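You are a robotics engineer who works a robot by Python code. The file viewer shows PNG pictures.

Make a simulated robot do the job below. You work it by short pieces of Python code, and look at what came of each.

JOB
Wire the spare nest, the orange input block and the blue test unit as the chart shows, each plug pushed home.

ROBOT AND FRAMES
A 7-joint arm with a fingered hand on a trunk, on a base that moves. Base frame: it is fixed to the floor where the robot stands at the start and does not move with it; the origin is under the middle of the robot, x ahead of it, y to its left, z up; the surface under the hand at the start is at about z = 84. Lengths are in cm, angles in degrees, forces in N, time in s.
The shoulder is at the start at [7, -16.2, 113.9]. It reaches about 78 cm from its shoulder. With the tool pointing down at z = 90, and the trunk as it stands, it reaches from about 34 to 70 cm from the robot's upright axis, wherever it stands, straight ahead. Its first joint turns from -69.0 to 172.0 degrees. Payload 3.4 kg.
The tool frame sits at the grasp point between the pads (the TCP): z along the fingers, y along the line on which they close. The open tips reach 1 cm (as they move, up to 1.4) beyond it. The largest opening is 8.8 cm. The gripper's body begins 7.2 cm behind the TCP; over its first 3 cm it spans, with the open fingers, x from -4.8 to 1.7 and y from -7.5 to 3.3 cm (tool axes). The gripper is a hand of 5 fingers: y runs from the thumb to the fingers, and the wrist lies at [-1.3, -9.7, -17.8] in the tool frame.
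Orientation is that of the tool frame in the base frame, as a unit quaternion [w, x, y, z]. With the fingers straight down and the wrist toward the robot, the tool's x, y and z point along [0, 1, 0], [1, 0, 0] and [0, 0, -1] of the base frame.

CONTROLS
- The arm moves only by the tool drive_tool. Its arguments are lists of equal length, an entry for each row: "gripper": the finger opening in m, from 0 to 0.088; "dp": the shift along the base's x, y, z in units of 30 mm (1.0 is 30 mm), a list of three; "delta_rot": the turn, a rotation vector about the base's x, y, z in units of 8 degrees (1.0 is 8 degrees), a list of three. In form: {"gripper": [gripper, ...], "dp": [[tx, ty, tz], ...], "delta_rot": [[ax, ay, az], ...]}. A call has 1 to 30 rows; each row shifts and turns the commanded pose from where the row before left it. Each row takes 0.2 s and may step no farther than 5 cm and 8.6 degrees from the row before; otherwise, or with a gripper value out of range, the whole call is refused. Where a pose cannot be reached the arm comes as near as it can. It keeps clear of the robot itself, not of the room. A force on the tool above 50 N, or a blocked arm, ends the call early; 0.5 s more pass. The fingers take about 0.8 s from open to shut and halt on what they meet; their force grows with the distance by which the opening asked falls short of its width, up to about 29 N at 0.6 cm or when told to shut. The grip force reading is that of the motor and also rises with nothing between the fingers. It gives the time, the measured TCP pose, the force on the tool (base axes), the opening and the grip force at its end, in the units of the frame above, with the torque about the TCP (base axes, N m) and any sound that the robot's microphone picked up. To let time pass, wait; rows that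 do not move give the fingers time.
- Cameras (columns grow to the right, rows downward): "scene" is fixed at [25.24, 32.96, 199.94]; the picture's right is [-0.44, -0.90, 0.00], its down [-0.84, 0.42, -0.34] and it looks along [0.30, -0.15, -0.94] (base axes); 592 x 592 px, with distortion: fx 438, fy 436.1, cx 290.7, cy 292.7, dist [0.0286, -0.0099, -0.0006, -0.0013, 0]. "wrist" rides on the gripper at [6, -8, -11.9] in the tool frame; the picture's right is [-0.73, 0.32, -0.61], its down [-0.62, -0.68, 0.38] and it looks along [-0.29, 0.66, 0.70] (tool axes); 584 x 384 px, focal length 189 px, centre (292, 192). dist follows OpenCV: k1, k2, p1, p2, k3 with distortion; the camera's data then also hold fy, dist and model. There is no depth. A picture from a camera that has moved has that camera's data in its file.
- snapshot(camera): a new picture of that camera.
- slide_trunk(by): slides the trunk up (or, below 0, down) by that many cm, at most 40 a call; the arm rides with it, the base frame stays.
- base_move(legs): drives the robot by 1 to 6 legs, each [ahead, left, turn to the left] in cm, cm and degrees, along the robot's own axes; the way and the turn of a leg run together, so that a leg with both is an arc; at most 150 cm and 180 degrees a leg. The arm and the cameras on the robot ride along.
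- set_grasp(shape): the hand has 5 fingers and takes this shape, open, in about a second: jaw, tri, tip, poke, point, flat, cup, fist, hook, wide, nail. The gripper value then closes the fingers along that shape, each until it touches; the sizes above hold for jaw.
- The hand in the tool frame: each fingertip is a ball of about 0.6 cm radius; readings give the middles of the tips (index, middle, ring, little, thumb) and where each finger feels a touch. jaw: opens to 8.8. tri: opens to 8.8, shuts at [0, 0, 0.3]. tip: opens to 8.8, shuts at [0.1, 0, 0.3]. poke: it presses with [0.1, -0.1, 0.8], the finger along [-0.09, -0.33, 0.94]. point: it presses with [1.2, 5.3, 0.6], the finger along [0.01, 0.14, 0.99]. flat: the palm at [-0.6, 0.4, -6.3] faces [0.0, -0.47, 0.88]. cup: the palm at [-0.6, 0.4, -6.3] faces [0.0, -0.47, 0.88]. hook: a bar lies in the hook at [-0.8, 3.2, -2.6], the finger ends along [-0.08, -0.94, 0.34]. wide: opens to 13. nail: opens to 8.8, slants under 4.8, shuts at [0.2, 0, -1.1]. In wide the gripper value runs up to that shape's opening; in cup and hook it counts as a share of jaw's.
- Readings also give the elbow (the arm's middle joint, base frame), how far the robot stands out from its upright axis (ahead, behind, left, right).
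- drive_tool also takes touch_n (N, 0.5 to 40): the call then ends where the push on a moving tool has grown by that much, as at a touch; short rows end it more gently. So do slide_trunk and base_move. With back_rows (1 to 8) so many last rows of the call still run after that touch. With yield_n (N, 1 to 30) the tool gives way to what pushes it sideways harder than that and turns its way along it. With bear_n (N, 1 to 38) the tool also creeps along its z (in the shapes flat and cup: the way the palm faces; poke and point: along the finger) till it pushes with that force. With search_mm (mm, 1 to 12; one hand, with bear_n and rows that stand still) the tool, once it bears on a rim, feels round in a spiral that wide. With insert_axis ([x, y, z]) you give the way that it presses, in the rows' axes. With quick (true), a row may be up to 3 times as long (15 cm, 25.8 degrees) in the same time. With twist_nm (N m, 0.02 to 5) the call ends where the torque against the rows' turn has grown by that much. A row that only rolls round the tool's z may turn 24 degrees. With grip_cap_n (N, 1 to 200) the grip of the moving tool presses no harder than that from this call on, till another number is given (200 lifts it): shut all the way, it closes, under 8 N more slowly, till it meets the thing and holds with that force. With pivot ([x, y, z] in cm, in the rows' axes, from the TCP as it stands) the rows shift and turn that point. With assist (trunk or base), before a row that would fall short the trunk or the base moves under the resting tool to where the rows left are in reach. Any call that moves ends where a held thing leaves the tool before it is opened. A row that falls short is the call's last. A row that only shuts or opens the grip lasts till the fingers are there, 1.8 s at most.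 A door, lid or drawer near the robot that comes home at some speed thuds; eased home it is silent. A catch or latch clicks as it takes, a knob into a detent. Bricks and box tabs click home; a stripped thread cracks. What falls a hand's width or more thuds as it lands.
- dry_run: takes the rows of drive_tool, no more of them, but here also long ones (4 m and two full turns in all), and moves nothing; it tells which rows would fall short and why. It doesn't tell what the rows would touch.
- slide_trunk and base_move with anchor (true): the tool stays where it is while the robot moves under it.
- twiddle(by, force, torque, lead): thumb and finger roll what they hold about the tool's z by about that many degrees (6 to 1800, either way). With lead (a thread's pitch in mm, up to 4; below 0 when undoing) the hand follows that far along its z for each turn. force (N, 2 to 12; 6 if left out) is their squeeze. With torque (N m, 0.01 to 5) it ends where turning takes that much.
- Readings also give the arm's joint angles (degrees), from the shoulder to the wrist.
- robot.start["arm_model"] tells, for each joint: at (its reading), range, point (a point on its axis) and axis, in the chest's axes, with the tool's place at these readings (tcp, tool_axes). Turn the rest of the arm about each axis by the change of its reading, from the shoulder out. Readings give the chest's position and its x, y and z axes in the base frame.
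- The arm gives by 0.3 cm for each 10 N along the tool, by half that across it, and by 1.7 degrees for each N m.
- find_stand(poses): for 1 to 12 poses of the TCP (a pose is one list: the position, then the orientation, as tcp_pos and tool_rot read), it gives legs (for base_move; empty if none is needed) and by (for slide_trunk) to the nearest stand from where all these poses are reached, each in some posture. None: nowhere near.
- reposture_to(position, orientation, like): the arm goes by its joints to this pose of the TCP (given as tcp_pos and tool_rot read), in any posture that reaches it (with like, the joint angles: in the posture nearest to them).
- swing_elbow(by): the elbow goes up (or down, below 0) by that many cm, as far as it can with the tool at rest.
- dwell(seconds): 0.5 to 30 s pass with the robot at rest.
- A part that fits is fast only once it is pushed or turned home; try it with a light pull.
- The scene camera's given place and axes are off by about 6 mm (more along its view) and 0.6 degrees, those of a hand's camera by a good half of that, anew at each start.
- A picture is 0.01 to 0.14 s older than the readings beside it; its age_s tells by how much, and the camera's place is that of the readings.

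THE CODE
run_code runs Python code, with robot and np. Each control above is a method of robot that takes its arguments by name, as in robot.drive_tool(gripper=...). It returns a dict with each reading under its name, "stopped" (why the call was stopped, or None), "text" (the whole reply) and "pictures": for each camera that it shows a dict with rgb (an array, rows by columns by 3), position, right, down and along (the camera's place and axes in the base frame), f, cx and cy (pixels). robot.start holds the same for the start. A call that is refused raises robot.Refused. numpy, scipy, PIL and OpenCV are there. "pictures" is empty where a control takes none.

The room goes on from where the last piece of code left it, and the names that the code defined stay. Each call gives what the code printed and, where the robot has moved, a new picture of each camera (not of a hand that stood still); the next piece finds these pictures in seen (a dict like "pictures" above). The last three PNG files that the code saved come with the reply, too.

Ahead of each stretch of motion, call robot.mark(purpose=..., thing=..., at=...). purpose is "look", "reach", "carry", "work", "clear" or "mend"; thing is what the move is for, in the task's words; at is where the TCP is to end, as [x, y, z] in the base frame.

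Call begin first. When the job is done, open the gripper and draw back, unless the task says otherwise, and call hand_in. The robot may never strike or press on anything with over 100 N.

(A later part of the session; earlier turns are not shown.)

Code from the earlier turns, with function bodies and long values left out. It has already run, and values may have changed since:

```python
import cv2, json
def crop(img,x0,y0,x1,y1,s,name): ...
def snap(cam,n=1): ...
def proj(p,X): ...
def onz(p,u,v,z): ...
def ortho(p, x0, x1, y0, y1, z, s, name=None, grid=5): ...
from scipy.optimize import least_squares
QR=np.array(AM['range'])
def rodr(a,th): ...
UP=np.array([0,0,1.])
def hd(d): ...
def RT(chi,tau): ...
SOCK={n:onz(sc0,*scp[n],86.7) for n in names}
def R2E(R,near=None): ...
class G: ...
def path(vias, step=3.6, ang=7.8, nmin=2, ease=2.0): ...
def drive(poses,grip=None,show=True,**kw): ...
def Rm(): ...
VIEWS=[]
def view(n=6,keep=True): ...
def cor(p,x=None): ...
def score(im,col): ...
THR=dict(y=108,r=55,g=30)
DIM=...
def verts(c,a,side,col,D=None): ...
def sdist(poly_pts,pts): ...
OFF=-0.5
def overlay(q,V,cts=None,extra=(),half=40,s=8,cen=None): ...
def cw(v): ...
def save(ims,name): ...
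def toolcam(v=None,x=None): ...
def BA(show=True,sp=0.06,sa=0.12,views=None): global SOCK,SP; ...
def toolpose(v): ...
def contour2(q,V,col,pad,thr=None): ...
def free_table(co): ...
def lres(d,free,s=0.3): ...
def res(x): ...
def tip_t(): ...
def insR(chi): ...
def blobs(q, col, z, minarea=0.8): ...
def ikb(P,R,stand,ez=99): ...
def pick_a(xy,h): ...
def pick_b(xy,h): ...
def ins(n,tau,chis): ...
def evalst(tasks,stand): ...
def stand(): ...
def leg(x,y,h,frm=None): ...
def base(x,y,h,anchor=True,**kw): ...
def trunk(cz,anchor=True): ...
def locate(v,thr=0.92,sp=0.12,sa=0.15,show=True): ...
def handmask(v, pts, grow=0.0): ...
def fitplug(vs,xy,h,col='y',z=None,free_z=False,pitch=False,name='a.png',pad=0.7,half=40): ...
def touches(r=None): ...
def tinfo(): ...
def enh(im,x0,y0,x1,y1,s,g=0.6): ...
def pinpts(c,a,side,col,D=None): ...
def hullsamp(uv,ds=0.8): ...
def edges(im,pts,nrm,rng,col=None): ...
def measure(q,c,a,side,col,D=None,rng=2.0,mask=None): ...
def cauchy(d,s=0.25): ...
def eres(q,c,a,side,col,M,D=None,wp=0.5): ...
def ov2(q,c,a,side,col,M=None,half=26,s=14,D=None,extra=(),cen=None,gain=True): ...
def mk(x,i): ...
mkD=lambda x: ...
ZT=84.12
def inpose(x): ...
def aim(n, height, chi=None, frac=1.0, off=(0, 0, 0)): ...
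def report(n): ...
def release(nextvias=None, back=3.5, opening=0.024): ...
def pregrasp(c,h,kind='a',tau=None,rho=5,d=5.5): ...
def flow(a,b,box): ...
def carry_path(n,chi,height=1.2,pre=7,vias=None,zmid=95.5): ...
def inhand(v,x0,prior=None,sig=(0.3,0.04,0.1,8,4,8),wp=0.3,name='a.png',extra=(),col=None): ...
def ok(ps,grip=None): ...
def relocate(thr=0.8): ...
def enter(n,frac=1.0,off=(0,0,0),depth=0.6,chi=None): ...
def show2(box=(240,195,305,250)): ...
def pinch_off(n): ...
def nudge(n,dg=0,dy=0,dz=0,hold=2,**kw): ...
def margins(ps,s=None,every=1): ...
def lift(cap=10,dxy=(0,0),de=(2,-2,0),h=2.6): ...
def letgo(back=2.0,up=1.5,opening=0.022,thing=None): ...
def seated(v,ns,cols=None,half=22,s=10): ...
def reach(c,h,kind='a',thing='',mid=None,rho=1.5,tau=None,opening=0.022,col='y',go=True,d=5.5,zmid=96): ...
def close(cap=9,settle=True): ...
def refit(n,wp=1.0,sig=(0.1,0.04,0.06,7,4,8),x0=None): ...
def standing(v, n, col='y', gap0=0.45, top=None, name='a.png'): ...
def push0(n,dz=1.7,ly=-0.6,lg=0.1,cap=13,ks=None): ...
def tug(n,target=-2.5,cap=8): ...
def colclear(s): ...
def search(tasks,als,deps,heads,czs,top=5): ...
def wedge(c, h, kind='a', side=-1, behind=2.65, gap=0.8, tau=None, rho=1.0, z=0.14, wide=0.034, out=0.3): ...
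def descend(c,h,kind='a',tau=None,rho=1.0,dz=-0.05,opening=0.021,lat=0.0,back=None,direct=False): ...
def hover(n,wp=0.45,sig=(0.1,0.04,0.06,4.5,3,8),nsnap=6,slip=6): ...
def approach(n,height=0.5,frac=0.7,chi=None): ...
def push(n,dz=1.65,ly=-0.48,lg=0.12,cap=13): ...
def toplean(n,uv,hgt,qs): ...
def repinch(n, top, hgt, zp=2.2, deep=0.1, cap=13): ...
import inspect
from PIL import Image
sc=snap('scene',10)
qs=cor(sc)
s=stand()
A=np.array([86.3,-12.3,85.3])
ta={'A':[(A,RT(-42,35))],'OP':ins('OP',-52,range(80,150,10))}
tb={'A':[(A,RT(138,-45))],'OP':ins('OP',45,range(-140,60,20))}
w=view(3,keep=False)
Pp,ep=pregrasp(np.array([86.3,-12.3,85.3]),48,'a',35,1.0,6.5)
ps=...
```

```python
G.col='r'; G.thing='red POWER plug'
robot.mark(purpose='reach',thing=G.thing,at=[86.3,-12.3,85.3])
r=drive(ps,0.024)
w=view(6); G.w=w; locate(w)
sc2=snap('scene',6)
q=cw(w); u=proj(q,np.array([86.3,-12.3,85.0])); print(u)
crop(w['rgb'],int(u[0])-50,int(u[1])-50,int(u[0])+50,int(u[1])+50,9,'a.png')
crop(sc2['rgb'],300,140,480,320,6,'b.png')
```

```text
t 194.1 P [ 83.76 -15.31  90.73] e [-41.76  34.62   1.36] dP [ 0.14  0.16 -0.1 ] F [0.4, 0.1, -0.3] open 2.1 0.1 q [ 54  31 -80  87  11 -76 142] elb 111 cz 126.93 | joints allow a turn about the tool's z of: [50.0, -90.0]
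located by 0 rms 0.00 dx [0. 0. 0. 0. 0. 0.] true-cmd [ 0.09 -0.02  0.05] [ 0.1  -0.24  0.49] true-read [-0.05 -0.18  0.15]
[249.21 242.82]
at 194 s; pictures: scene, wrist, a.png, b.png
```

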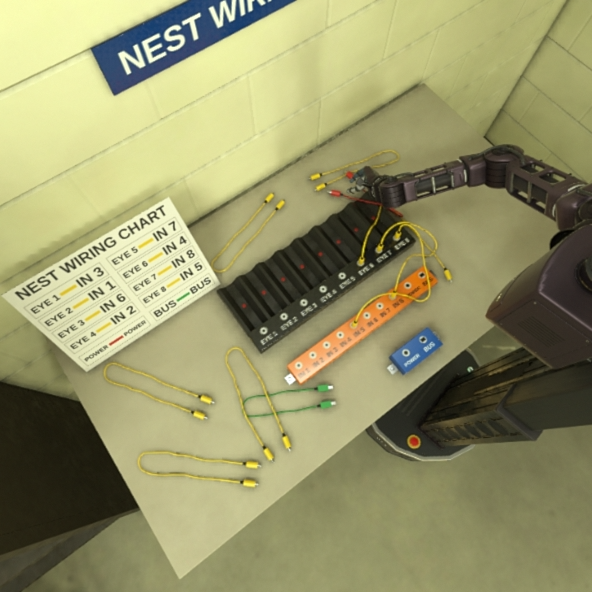

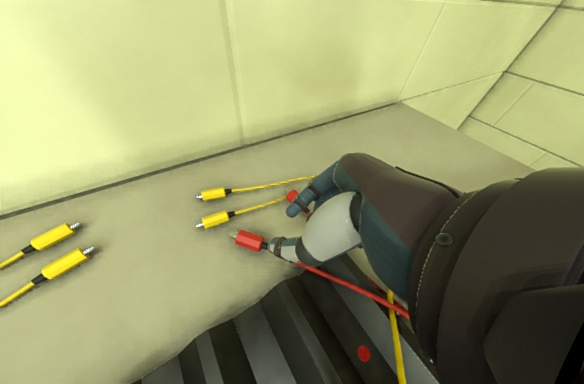

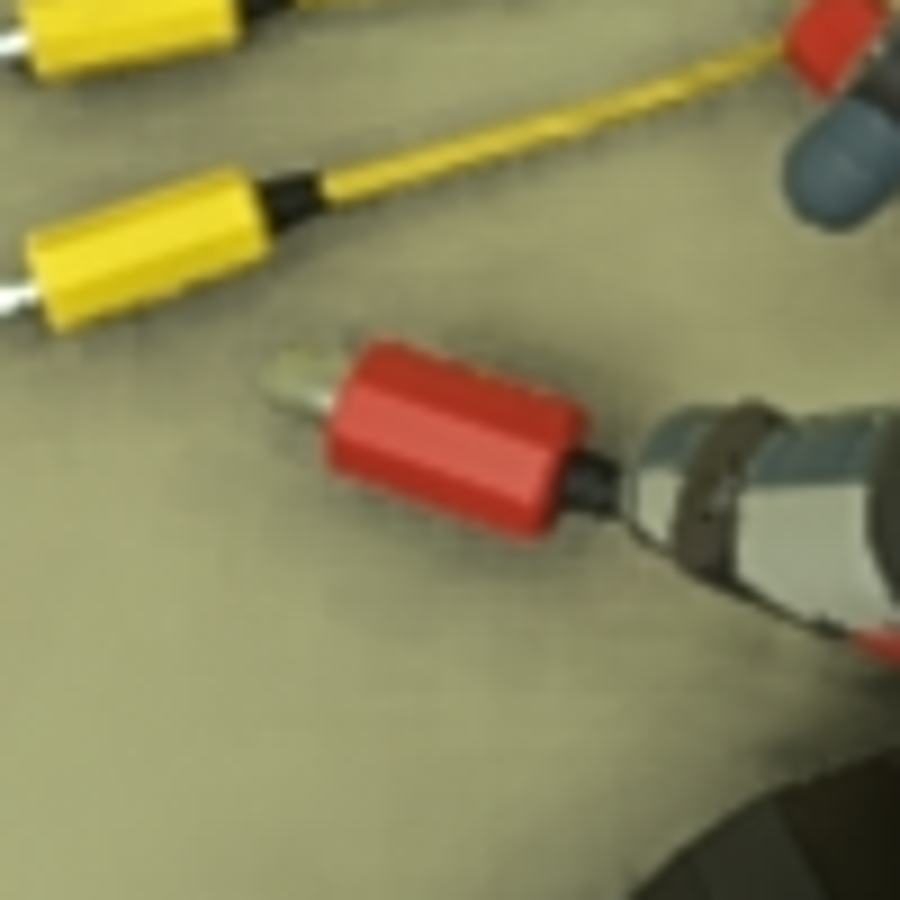

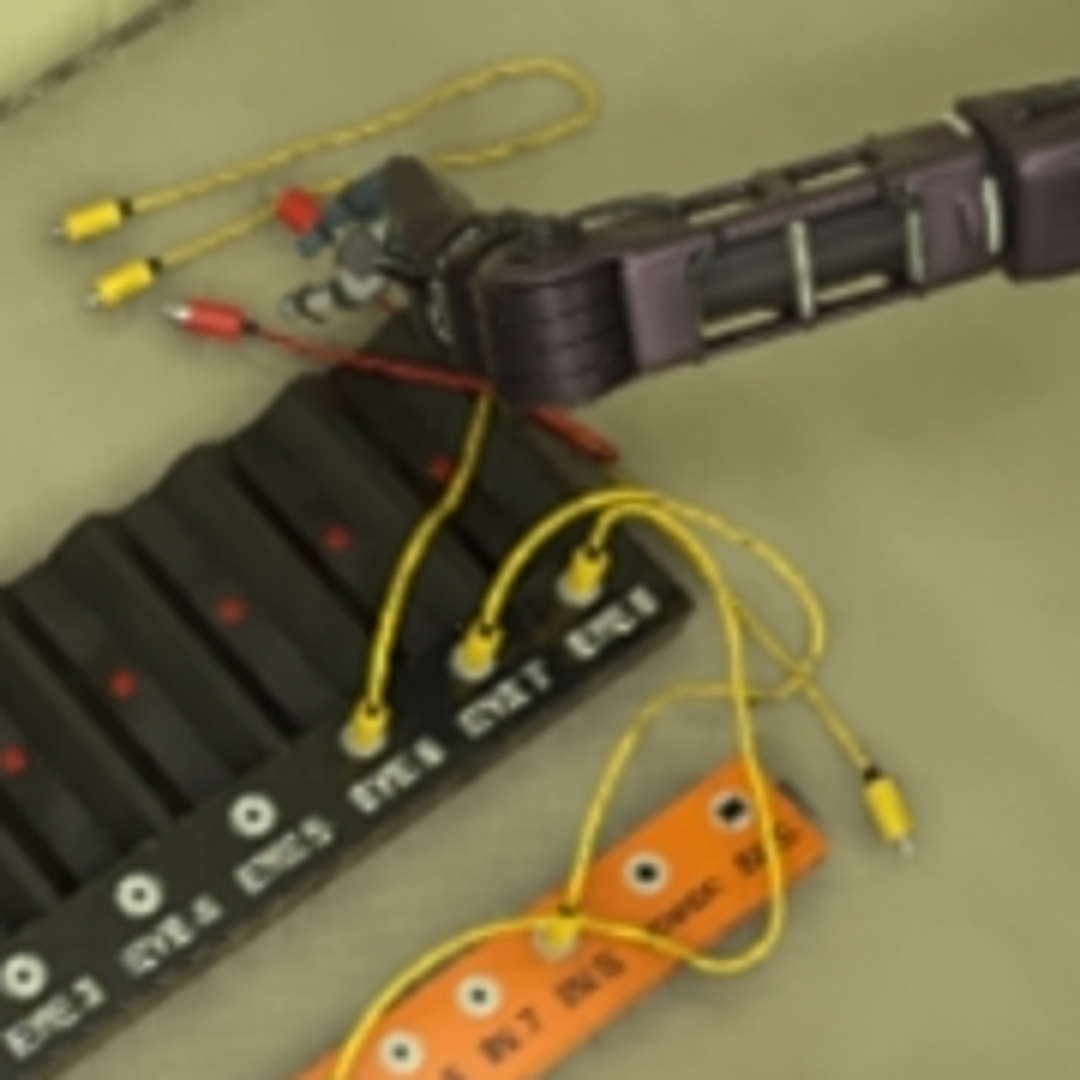

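```python
qs=cor(sc2)
def fitfull(vs,c0,h,col,pitch=0.,roll=0.,sz=(0.3,0.3,0.3),pin=0.0,name='a.png',zprior=None,same=True,half=30):
    D0=DIM[col]; x=np.r_[c0,h,pitch,roll,D0['L'],D0['W'],D0['H']]; x0=x.copy()
    def mk(x):
        a=hd(x[3])*np.cos(np.radians(x[4]))+UP*np.sin(np.radians(x[4])); sd=rodr(a,np.radians(x[5]))@hd(x[3]+90)
        D=dict(D0,L=x[6],W=x[7],H=x[7] if same else x[8]); return x[:3],a,sd,D
    for rng in(3,2.2,1.5,1.1,1.1):
        c,a,sd,D=mk(x); Ms=[measure(q,c,a,sd,col,D,rng*(0.6 if 'dist' in q else 1),(lambda p,q=q:handmask(q,p,0.1)) if 'tips' in q else None) for q in vs]; s=0.25 if rng<2 else 0.8
        def f(x):
            c,a,sd,D=mk(x); o=[M[1]*cauchy(sdist(proj(q,verts(c,a,sd,col,D))+OFF,M[0]),s)/0.3*(0.5 if 'dist' in q else 1) for q,M in zip(vs,Ms)]
            low=verts(c,a,sd,col,D)[:,2].min()
            return np.concatenate(o+[(x[6:]-x0[6:])/sz,[(x[5]-roll)/15,(x[4]-pitch)/15,(low-ZT)/(zprior or 3)]])
        o=least_squares(f,x,x_scale=[1,1,1,30,30,30,1,1,1]); x=o.x
    c,a,sd,D=mk(x); print('c',c,'h %.1f pitch %.1f roll %.1f L %.2f W %.2f H %.2f'%tuple(x[3:]),'low %.2f'%(verts(c,a,sd,col,D)[:,2].min()-ZT),'sd',np.sqrt(np.diag(np.linalg.inv(o.jac.T@o.jac))).round(2))
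    keep=DIM[col]; DIM[col]=D
    save([ov2(q,c,a,sd,col,M,half=half//(2 if 'dist' in q else 1),s=(24 if 'dist' in q else 12),cen=proj(q,c)) for q,M in zip(vs,Ms)],name); DIM[col]=keep
    return x,c,a,sd,D
c,h=fitplug([q,qs],[86.3,-12.3],48,'r',free_z=True,pitch=True,name='b.png')
o=fitfull([q,qs],c,h,'r',pitch=G.pitch)
cy,hy=fitplug([q,qs],[90.7,-9.4],98,'y',free_z=True,name='c.png')
```

```text
plug [ 86.49 -12.46  84.91] heading 49.3 pitch 1.3 rms 0.35
c [ 86.86 -12.48  84.32] h 46.9 pitch -5.5 roll 15.8 L 2.78 W 1.66 H 1.50 low -0.82 sd [0.11 0.01 0.22 1.68 3.94 3.03 0.04 0.03 0.3 ]
plug [90.43 -9.4  85.2 ] heading 94.9 pitch 0.0 rms 0.33
at 194 s; pictures: b.png, a.png, c.png
```

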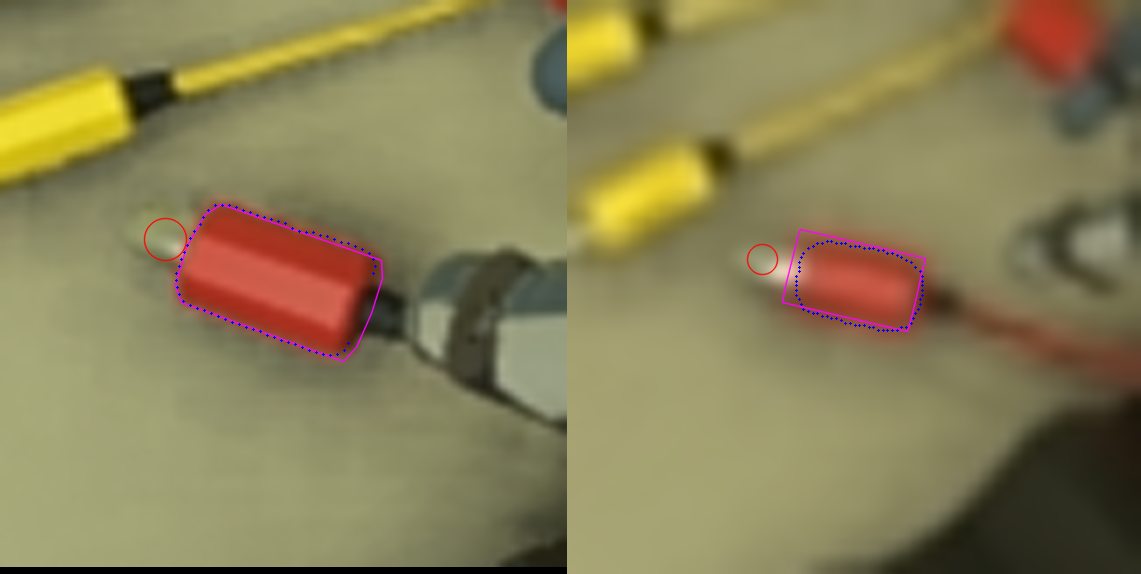

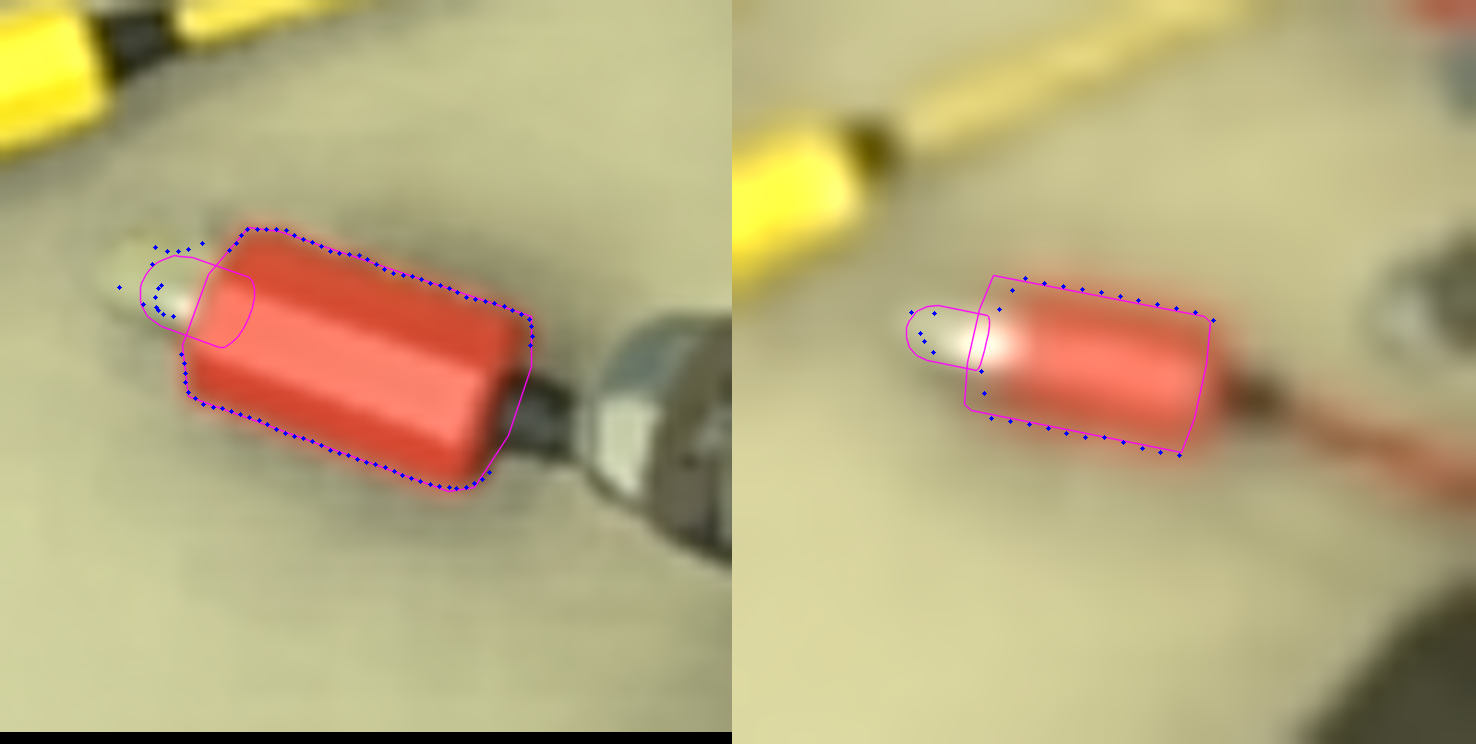

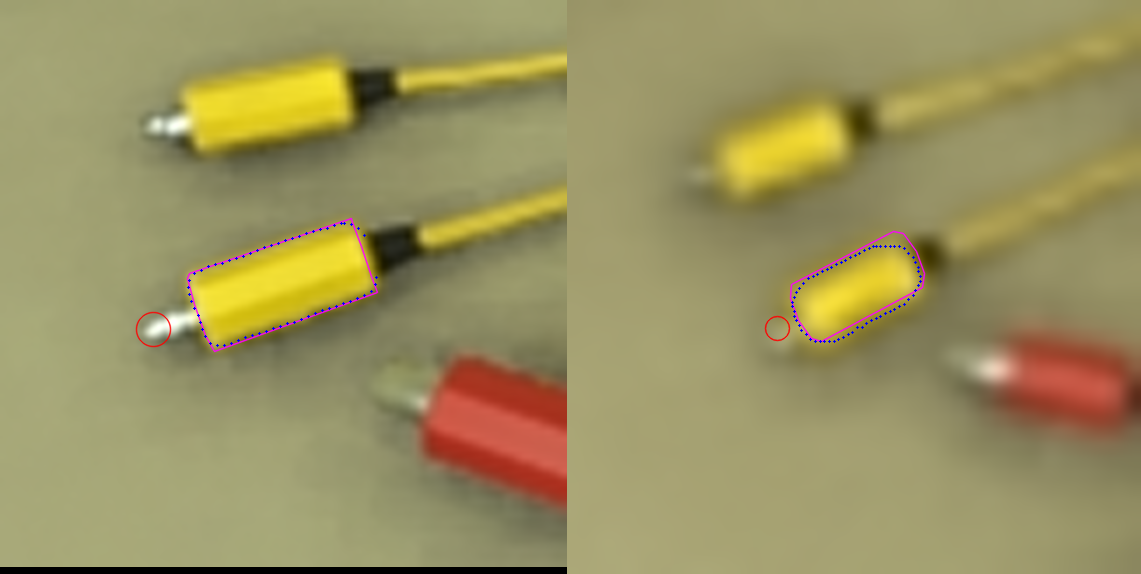

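```python
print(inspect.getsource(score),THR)
for i,v in enumerate(VIEWS):
    m=(score(v['rgb'],'r')>THR['r']+15).astype(np.uint8); m=cv2.morphologyEx(m,cv2.MORPH_OPEN,np.ones((5,5),np.uint8))
    n,lab,stt,cen=cv2.connectedComponentsWithStats(m); o=[]
    for k in range(1,n):
        if 60<stt[k,4]<1500:
            px=v['rgb'][lab==k].mean(0)
            if px[1]<0.42*px[0]: o.append((cen[k].round().tolist(),int(stt[k,4]),onz(cw(v),cen[k][0],cen[k][1],ZT+0.8)[:2].round(1).tolist()))
    if o: print(i,round(v['t']),o)
```

```text
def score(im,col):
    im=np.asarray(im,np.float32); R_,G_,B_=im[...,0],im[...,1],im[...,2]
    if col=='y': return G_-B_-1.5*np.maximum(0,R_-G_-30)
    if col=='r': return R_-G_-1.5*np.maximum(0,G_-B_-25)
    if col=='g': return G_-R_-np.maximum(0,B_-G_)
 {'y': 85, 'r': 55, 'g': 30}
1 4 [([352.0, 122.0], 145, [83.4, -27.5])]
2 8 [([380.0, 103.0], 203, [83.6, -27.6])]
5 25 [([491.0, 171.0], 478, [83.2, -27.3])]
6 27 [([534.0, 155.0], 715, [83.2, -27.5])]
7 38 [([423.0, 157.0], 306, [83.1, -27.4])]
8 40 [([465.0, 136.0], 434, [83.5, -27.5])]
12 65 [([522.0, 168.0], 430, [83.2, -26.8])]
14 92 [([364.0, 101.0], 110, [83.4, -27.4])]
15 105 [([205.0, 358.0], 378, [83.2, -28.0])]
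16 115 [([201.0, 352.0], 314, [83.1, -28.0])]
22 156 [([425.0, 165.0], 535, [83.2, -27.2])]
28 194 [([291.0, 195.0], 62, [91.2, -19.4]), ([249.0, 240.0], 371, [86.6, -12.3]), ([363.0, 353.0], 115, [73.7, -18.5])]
at 194 s; pictures: none, as the robot has not moved
```

```python
ims=[]
for i in (5,6,8,22):
    v=VIEWS[i]; ims.append(ortho(cw(v),79,88,-32,-23,ZT+0.8,45,grid=0))
Image.fromarray(np.vstack([np.hstack(ims[:2]),np.hstack(ims[2:])])).save('a.png')
ims=[]
for i,(a,b) in ((5,(491,171)),(6,(534,155)),(22,(425,165)),(15,(205,358))):
    v=VIEWS[i]; im=np.clip(v['rgb'],0,255).astype(np.uint8); im=np.pad(im,((40,40),(40,40),(0,0)))[b:b+80,a:a+80]; ims.append(cv2.resize(im,None,fx=7,fy=7,interpolation=cv2.INTER_CUBIC))
Image.fromarray(np.vstack([np.hstack(ims[:2]),np.hstack(ims[2:])])).save('b.png')
```

```text
at 194 s; pictures: a.png, b.png
```

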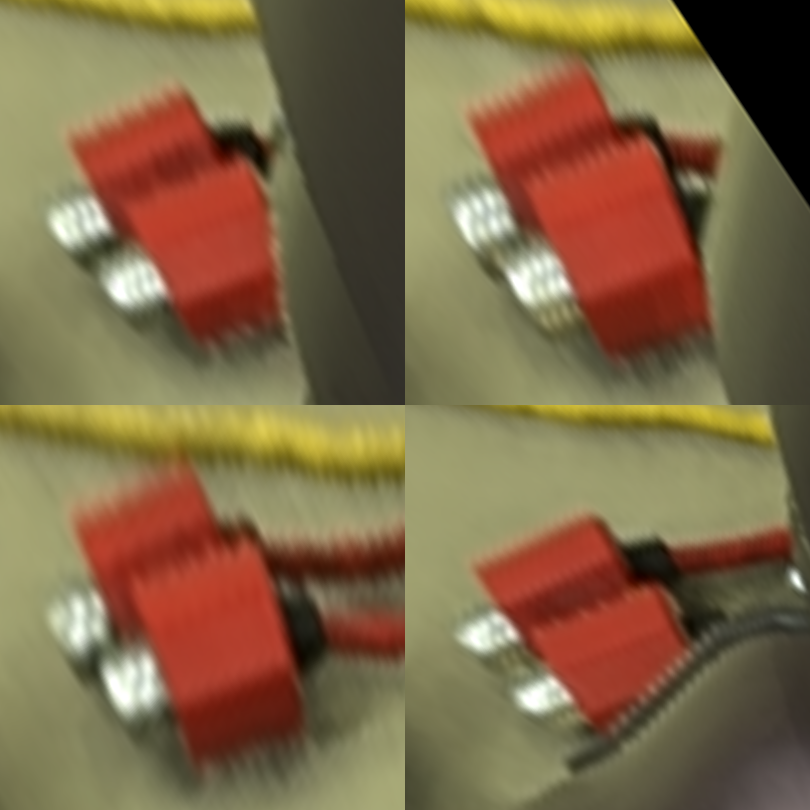

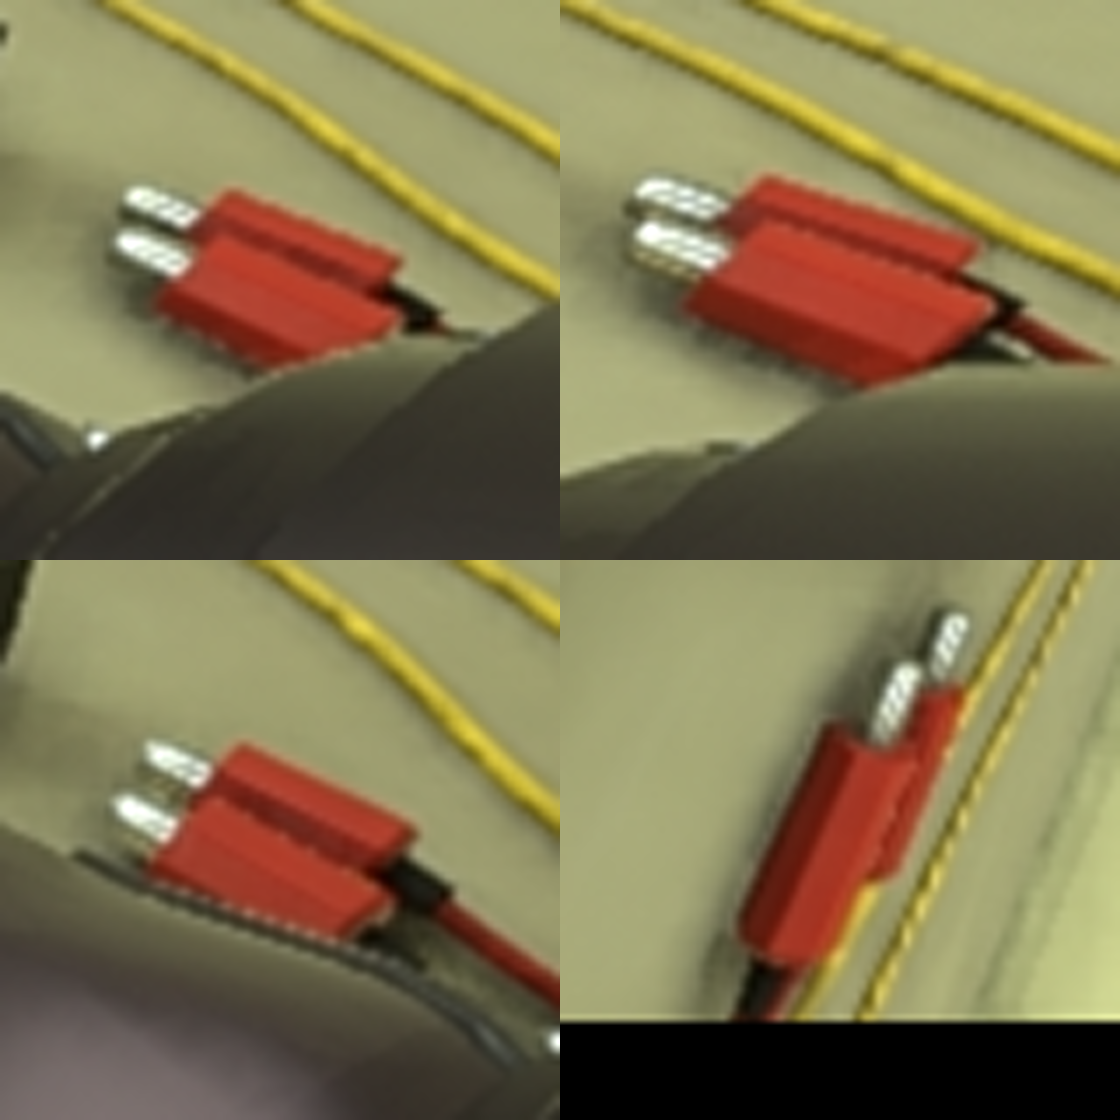

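```python
DIM['r'].update(L=2.65,W=1.58,H=1.58,pin=1.25,pr=0.37)
def wire(q,c,a,sd,col,D=None,half=26,s=14,cen=None):
    D=D or DIM[col]; u0=np.round(proj(q,c) if cen is None else cen).astype(int); im=np.clip(q['rgb'],0,255).astype(np.uint8); im=np.pad(im,((half,half),(half,half),(0,0)))[u0[1]:u0[1]+2*half,u0[0]:u0[0]+2*half]
    im=cv2.resize(im,None,fx=s,fy=s,interpolation=cv2.INTER_CUBIC).copy(); T=lambda X:np.round((proj(q,X)-u0+half)*s).astype(np.int32)
    V=verts(c,a,sd,col,D); n=len(V)//2; U=T(V)
    cv2.polylines(im,[U[:n]],True,(0,0,255),1); cv2.polylines(im,[U[n:]],True,(0,255,255),1)
    for i in range(n): cv2.line(im,tuple(U[i]),tuple(U[i+n]),(255,0,255),1)
    cv2.polylines(im,[cv2.convexHull(T(pinpts(c,a,sd,col,D)))],True,(0,0,255),1)
    cv2.line(im,tuple(T(c-a*D['L']/2)),tuple(T(c-a*(D['L']/2+1.0))),(0,255,0),1)
    return im
ims=[]
for p in (0,-8,-16,-24):
    x=np.array([86.4,-12.4,85.1,48,15,1.58])
    def mk(x):
        a=hd(x[3])*np.cos(np.radians(p))+UP*np.sin(np.radians(p)); return x[:3],a,rodr(a,np.radians(x[4]))@hd(x[3]+90),dict(DIM['r'],W=x[5],H=x[5])
    for rng in(3,2,1.2,1.1):
        c,a,sd,D=mk(x); M=measure(q,c,a,sd,'r',D,rng,lambda p_:handmask(q,p_,0.1))
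        def f(x):
            c,a,sd,D=mk(x); return M[1]*cauchy(sdist(proj(q,verts(c,a,sd,'r',D))+OFF,M[0]),0.3)/0.3
        o=least_squares(f,x,x_scale=[1,1,1,30,30,1]); x=o.x
    c,a,sd,D=mk(x); print(p,x,'cost %.1f'%o.cost,'low %.2f'%(verts(c,a,sd,'r',D)[:,2].min()-ZT),'scene',proj(qs,c)); ims.append(wire(q,c,a,sd,'r',D,half=22,s=13))
Image.fromarray(np.vstack([np.hstack(ims[:2]),np.hstack(ims[2:])])).save('a.png')
```

```text
0 [ 86.28 -12.44  85.45  49.08  10.65   1.53] cost 5.0 low 0.51 scene [335.94 192.61]
-8 [ 86.34 -12.43  85.34  45.85  15.68   1.57] cost 4.7 low 0.20 scene [335.8  192.64]
-16 [ 86.16 -12.41  85.71  42.5   21.06   1.58] cost 6.7 low 0.40 scene [336.14 192.47]
-24 [ 85.53 -12.35  86.97  38.8   19.35   1.47] cost 8.6 low 1.58 scene [337.34 191.8 ]
at 194 s; pictures: a.png
```

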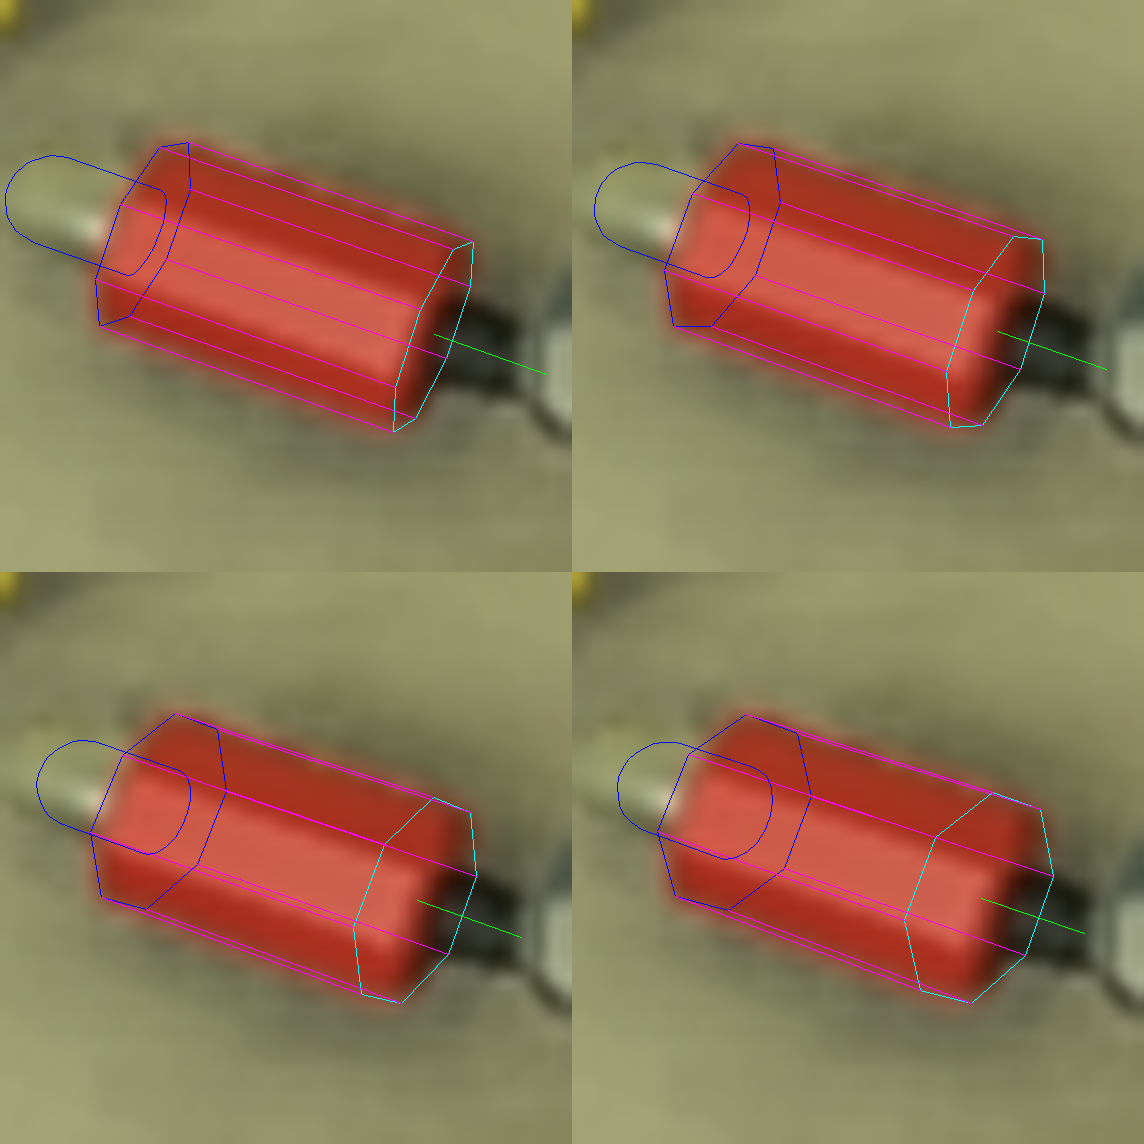

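```python
DIM['r'].update(L=2.7,W=1.57,H=1.57,pin=1.25,pr=0.37)
c,h=fitplug([q],[86.5,-12.45],48.5,'r',name=None)
ims=[]
for z in (87.5,89):
    ims.append(np.hstack([cv2.convertScaleAbs(ortho(v,68,86,-22,2,z,22,grid=2),alpha=2.0) for v in (q,qs)]))
Image.fromarray(np.vstack(ims)).save('a.png')
s=stand()
for t in(-62,-68,-72): print('OP',t,[(c_,int(ikb(SOCK['OP']+[0,0,2],RT(c_,t),s)[0])) for c_ in range(70,170,10)])
```

```text
plug [ 86.55 -12.43  84.9 ] heading 49.4 pitch 0.0 rms 0.21
OP -62 [(70, 24), (80, 20), (90, 17), (100, 15), (110, 14), (120, 14), (130, 15), (140, 18), (150, 21), (160, 25)]
OP -68 [(70, 28), (80, 24), (90, 20), (100, 18), (110, 17), (120, 17), (130, 18), (140, 21), (150, 24), (160, 22)]
OP -72 [(70, 28), (80, 26), (90, 23), (100, 21), (110, 19), (120, 19), (130, 21), (140, 23), (150, 26), (160, 22)]
at 194 s; pictures: a.png
```

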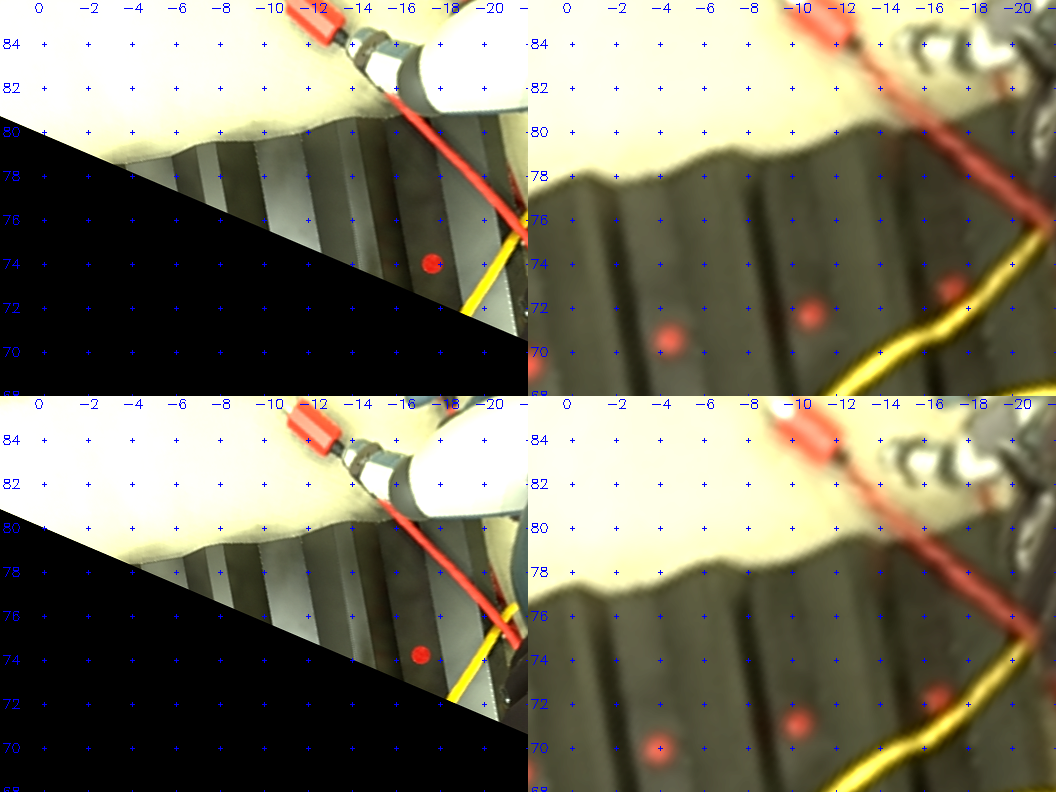

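```python
r=descend(c,h,'a',tau=35,rho=1.0,dz=-0.05,opening=0.025)
w=view(4); G.w=w; locate(w); q2=cw(w)
c2,h2=fitplug([q2],c,h,'r',name='a.png')
f=np.array(r['fingertips']); mid=G.Pt+G.Rt@((f[0]+f[4])/2); print('mid',mid,'rel',(c2-mid)@hd(h),(c2-mid)@hd(h-90),(c2-mid)[2])
c3,h3=fitplug([q,q2],c,h,'r',free_z=True,name=None)
```

```text
target [ 86.3  -12.77  85.06]
t 196.3 P [ 86.29 -12.73  85.01] e [-40.49  34.93   0.98] dP [ 0.08  0.02 -0.01] F [-0.1, -0.9, 2.2] open 2.29 0.1 q [ 53  20 -82  65   8 -63 142] elb 109 cz 126.85 | touch: [[-0.45, 2.0, 1.03], -, -, -, -] / joints allow a turn about the tool's z of: [70.0, -80.0]
 idx [0.02 1.8  0.36] touch [-0.45  2.    1.03] rel [-0.47  0.2   0.67] down 0.82; thumb [-0.06 -1.91  0.35] []
located by 0 rms 0.00 dx [0. 0. 0. 0. 0. 0.] true-cmd [ 0.03 -0.02  0.06] [ 0.11 -0.21  0.6 ] true-read [-0.06 -0.05  0.07]
plug [ 86.56 -12.41  84.9 ] heading 50.1 pitch -0.0 rms 0.11
mid [ 86.31 -12.6   84.78] rel 0.3076659289532289 0.0731504180961601 0.12692534646784281
plug [ 86.6  -12.42  84.83] heading 49.6 pitch -0.0 rms 0.17
at 196 s; pictures: scene, wrist, a.png
```

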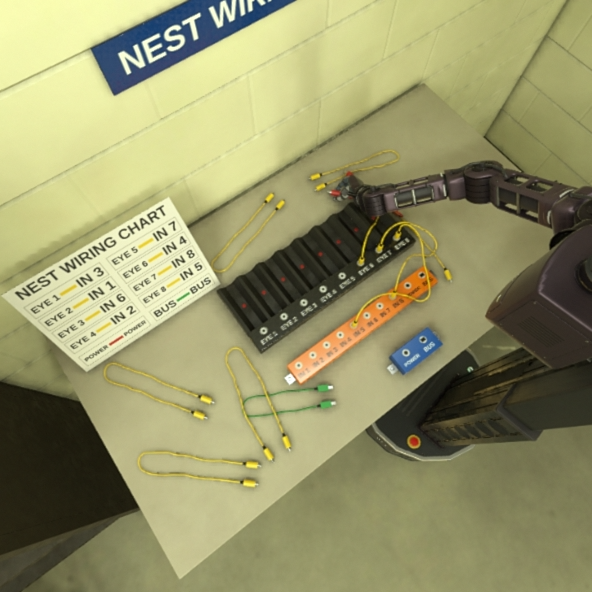

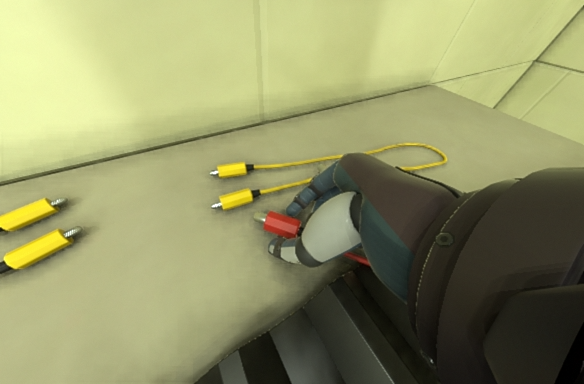

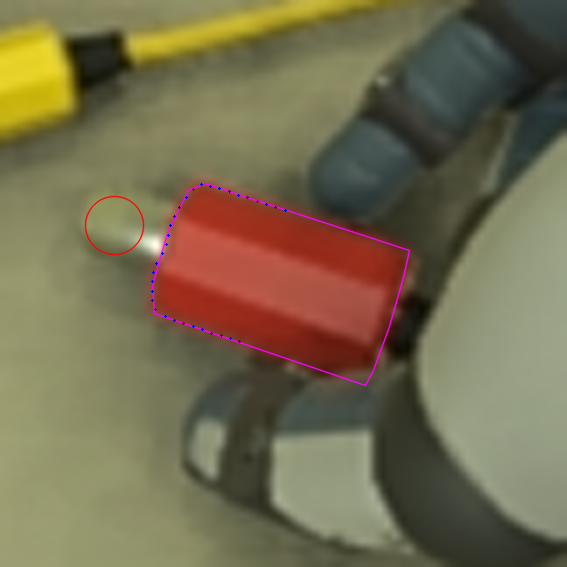

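```python
G.pick=(c2,h2,G.pick[2],G.pick[3])
okk=close(cap=9); print(okk)
if okk:
    robot.mark(purpose='carry',thing=G.thing,at=(SOCK['OP']+[0,0,1.5]).tolist())
    print(lift(dxy=(-0.3,-0.5),de=(2,-2,0),h=2.8))
```

```text
t 197.7 P [ 86.27 -12.72  84.97] e [-40.44  34.87   1.12] dP [ 0.06  0.03 -0.05] F [0.0, 0.1, 0.6] open 1.48 4.1 q [ 53  20 -82  64   8 -63 142] elb 109 cz 126.84 | mean force: [0.3, -0.28, 1.64] / touch: [[0.04, 0.86, 0.47], -, -, -, [-0.04, -0.94, 0.26]] / joints allow a turn about the tool's z of: [70.0, -80.0]
 idx [0.08 1.26 0.26] touch [0.04 0.86 0.47] rel [-0.04 -0.4   0.21] down 0.19; thumb [ 0.04 -1.35  0.18] touch [-0.04 -0.94  0.26] rel [-0.08  0.41  0.08] down 0.12; []
in hand [ 0.23 -0.03 -0.21 34.59 -2.8  13.33] sd [0.96 0.73] cost 0.21 n 64 tip [ 2.51 -0.17  1.65]
False
at 198 s; pictures: scene, wrist, a.png
```

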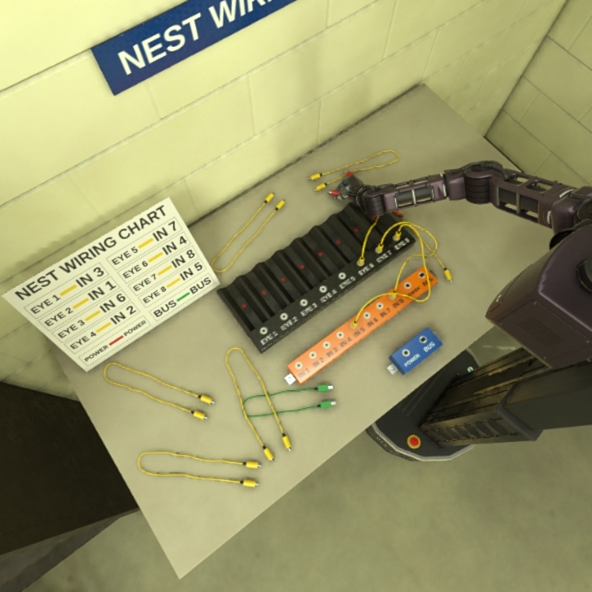

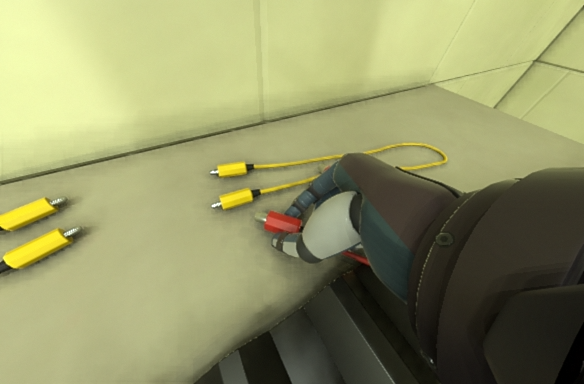

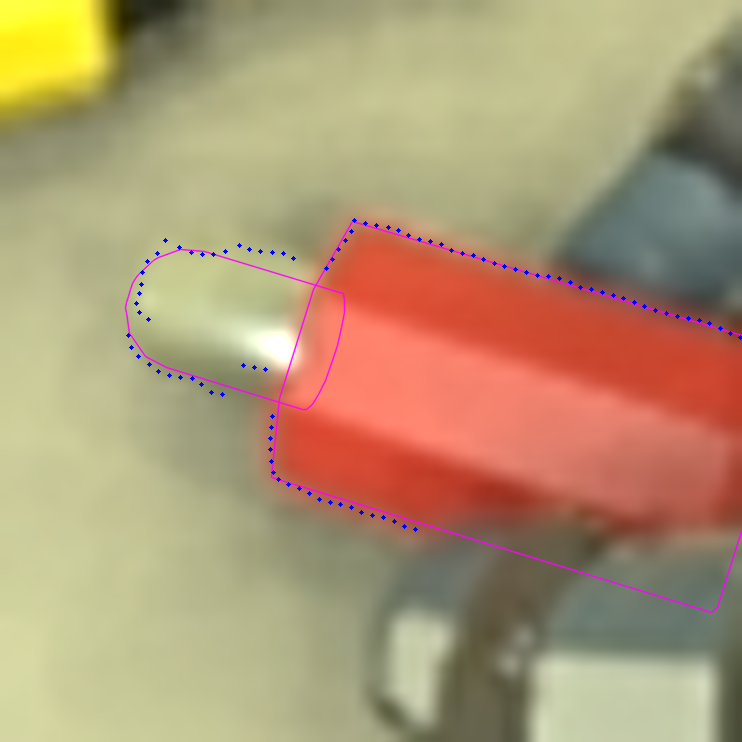

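```python
DIM['r'].update(pr=0.41,pin=1.22)
robot.mark(purpose='carry',thing=G.thing,at=(SOCK['OP']+[0,0,1.5]).tolist())
print(lift(dxy=(-0.3,-0.5),de=(2,-2,0),h=3.0))
```

```text
t 199.3 P [ 86.1  -13.23  87.98] e [-38.81  33.26   0.85] dP [ 0.19  0.02 -0.04] F [0.2, 0.7, 0.3] open 1.47 4.4 q [ 56  24 -82  72  12 -67 139] elb 111 cz 126.91 | touch: [[0.09, 0.86, 0.32], -, -, -, [0.0, -0.91, 0.2]] / joints allow a turn about the tool's z of: [80.0, -80.0]
 idx [0.08 1.26 0.26] touch [0.09 0.86 0.32] rel [ 0.01 -0.4   0.06] down 0.04; thumb [ 0.04 -1.35  0.18] touch [ 0.   -0.91  0.2 ] rel [-0.04  0.44  0.02] down 0.05; []
in hand [ 0.22 -0.08 -0.29 33.04 -2.59 14.04] sd [1.72 1.16] cost 0.16 n 62 tip [ 2.55 -0.21  1.49]
False
at 199 s; pictures: scene, wrist, a.png
```

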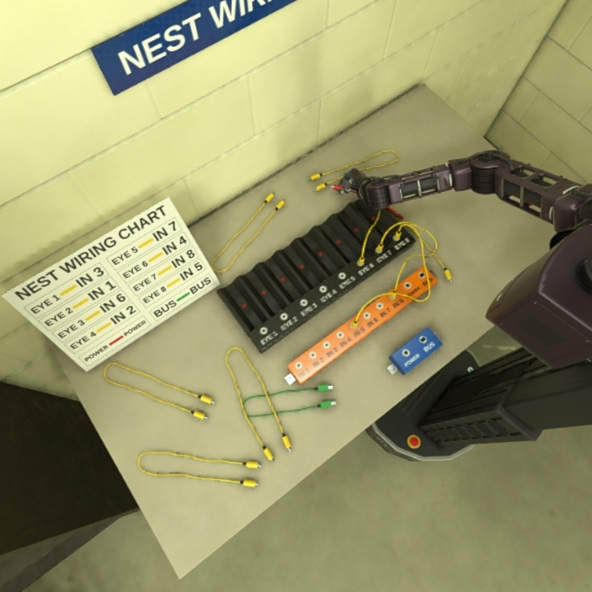

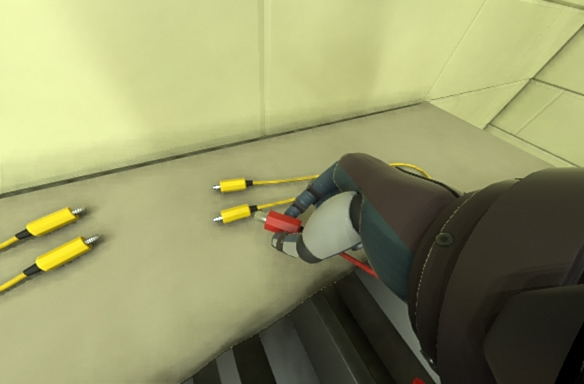

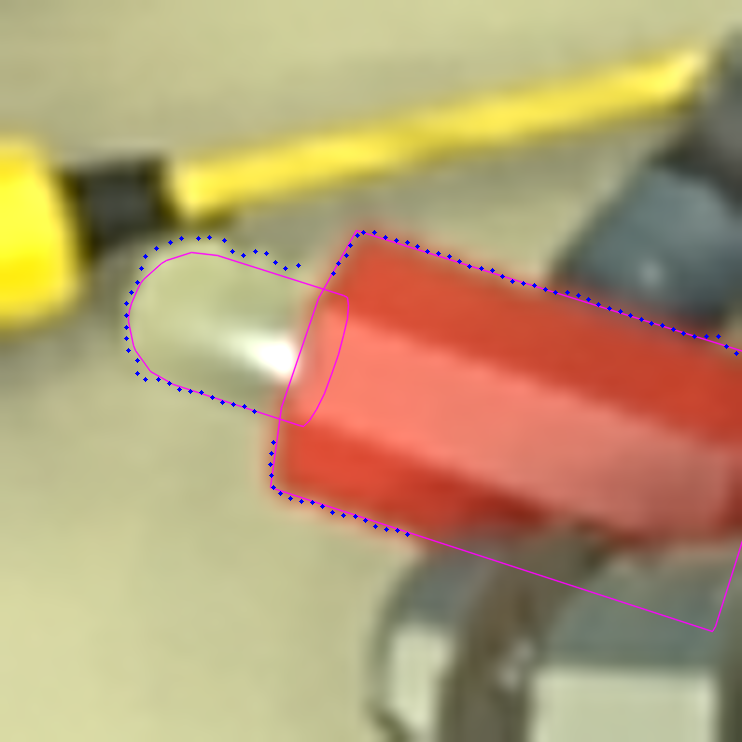

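```python
DIM['r'].update(W=1.6,H=1.6,pr=0.44,pin=1.24)
G.x,G.c,G.a,G.side,_=inhand(G.w,G.x*[1,0,0.5,1,1,1],sig=(0.2,0.03,0.15,2.0,4,8),wp=0.0,name=None); G.x0=G.x.copy()
ps=carry_path('OP',112,height=1.6,pre=5,vias=lambda P0,e0,Ph,ei:[(np.array([81,-19,96.]),e0+(ei-e0)*0.2),(np.array([68,-25,101.]),e0+(ei-e0)*0.55),(np.array([55,-21,100.]),e0+(ei-e0)*0.85)])
print(ps[-1][0],R2E(ps[-1][1]),margins(ps,every=2).round())
if ok(ps,0.0):
    r=drive(ps,0.0); tinfo()
    if r['finger_force']>2 and r['opening']>0.8: hover('OP')
```

```text
in hand [ 0.24 -0.02 -0.17 32.6  -2.59 14.08] sd [1.68 1.12] cost 0.09 n 62 tip [ 2.54 -0.15  1.6 ]
[ 49.85 -15.27  91.86] [112.   -62.4   -2.59] [ 18.  23.  24.  23.  21.  17.   7.  -1.  -6. -15. -11.   2.   9.]
25 rows: would fall short: row 15, 16, 17, 18, 19, 20, 21, 23 (row 15: joint 4, 6 at its end (1 is at the shoulder); short by 0.5 cm and 2.0 degrees; another posture of the arm reaches the last pose; with assist the robot looks for a place from which the rows are in reach)
at 199 s; pictures: scene, wrist
```

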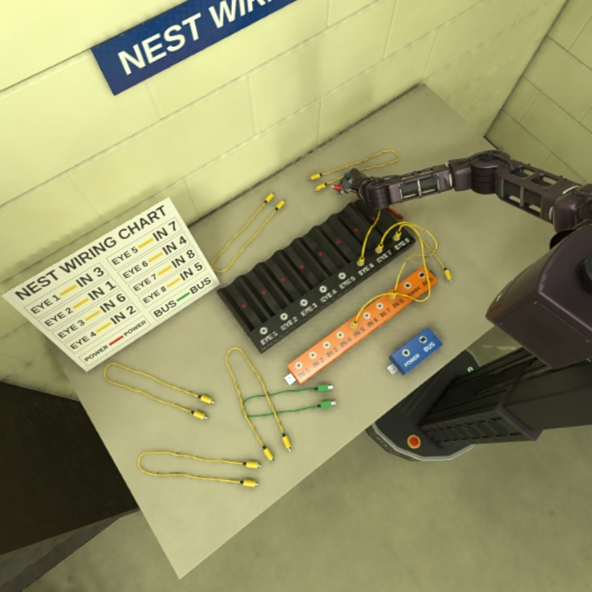

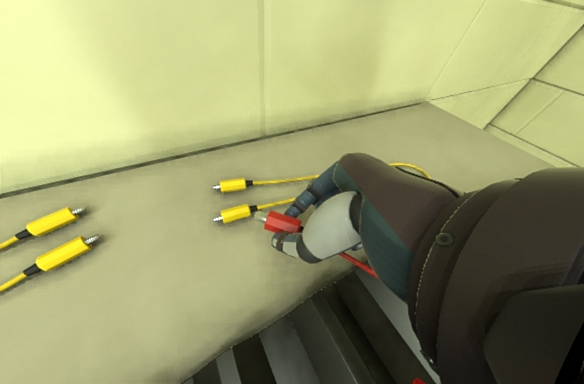

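```python
s=stand()
for cz in (130,133,136,139):
    s2=(s[0],s[1],s[2],cz); print(cz,margins(ps,s2,every=2).round(), {k:int(v) for k,v in evalst({'OP':ins('OP',-64,[112]),'L6':pick_a([48.5,-28.3],168),'I4':ins('I4',-55,[100,110,120]),'L5':pick_a([90.5,-9.4],95),'E5':ins('E5',-55,[110])},s2).items()})
```

```text
130 [21. 25. 25. 24. 22. 18. 10.  2. -4. -3. -5.  8. 16.] {'OP': 22, 'L6': 42, 'I4': -90, 'L5': -8, 'E5': 42}
133 [26. 26. 27. 26. 23. 19. 13.  6.  0. -2.  1. 15. 23.] {'OP': 29, 'L6': 41, 'I4': -90, 'L5': -16, 'E5': 43}
136 [31. 28. 29. 28. 24. 20. 15.  7.  5.  4.  8. 22. 31.] {'OP': 37, 'L6': 39, 'I4': -90, 'L5': -25, 'E5': 41}
139 [27. 31. 31. 29. 26. 21. 16. 10. 11. 10. 14. 29. 38.] {'OP': 45, 'L6': 36, 'I4': -90, 'L5': -35, 'E5': 39}
at 199 s; pictures: none, as the robot has not moved
```

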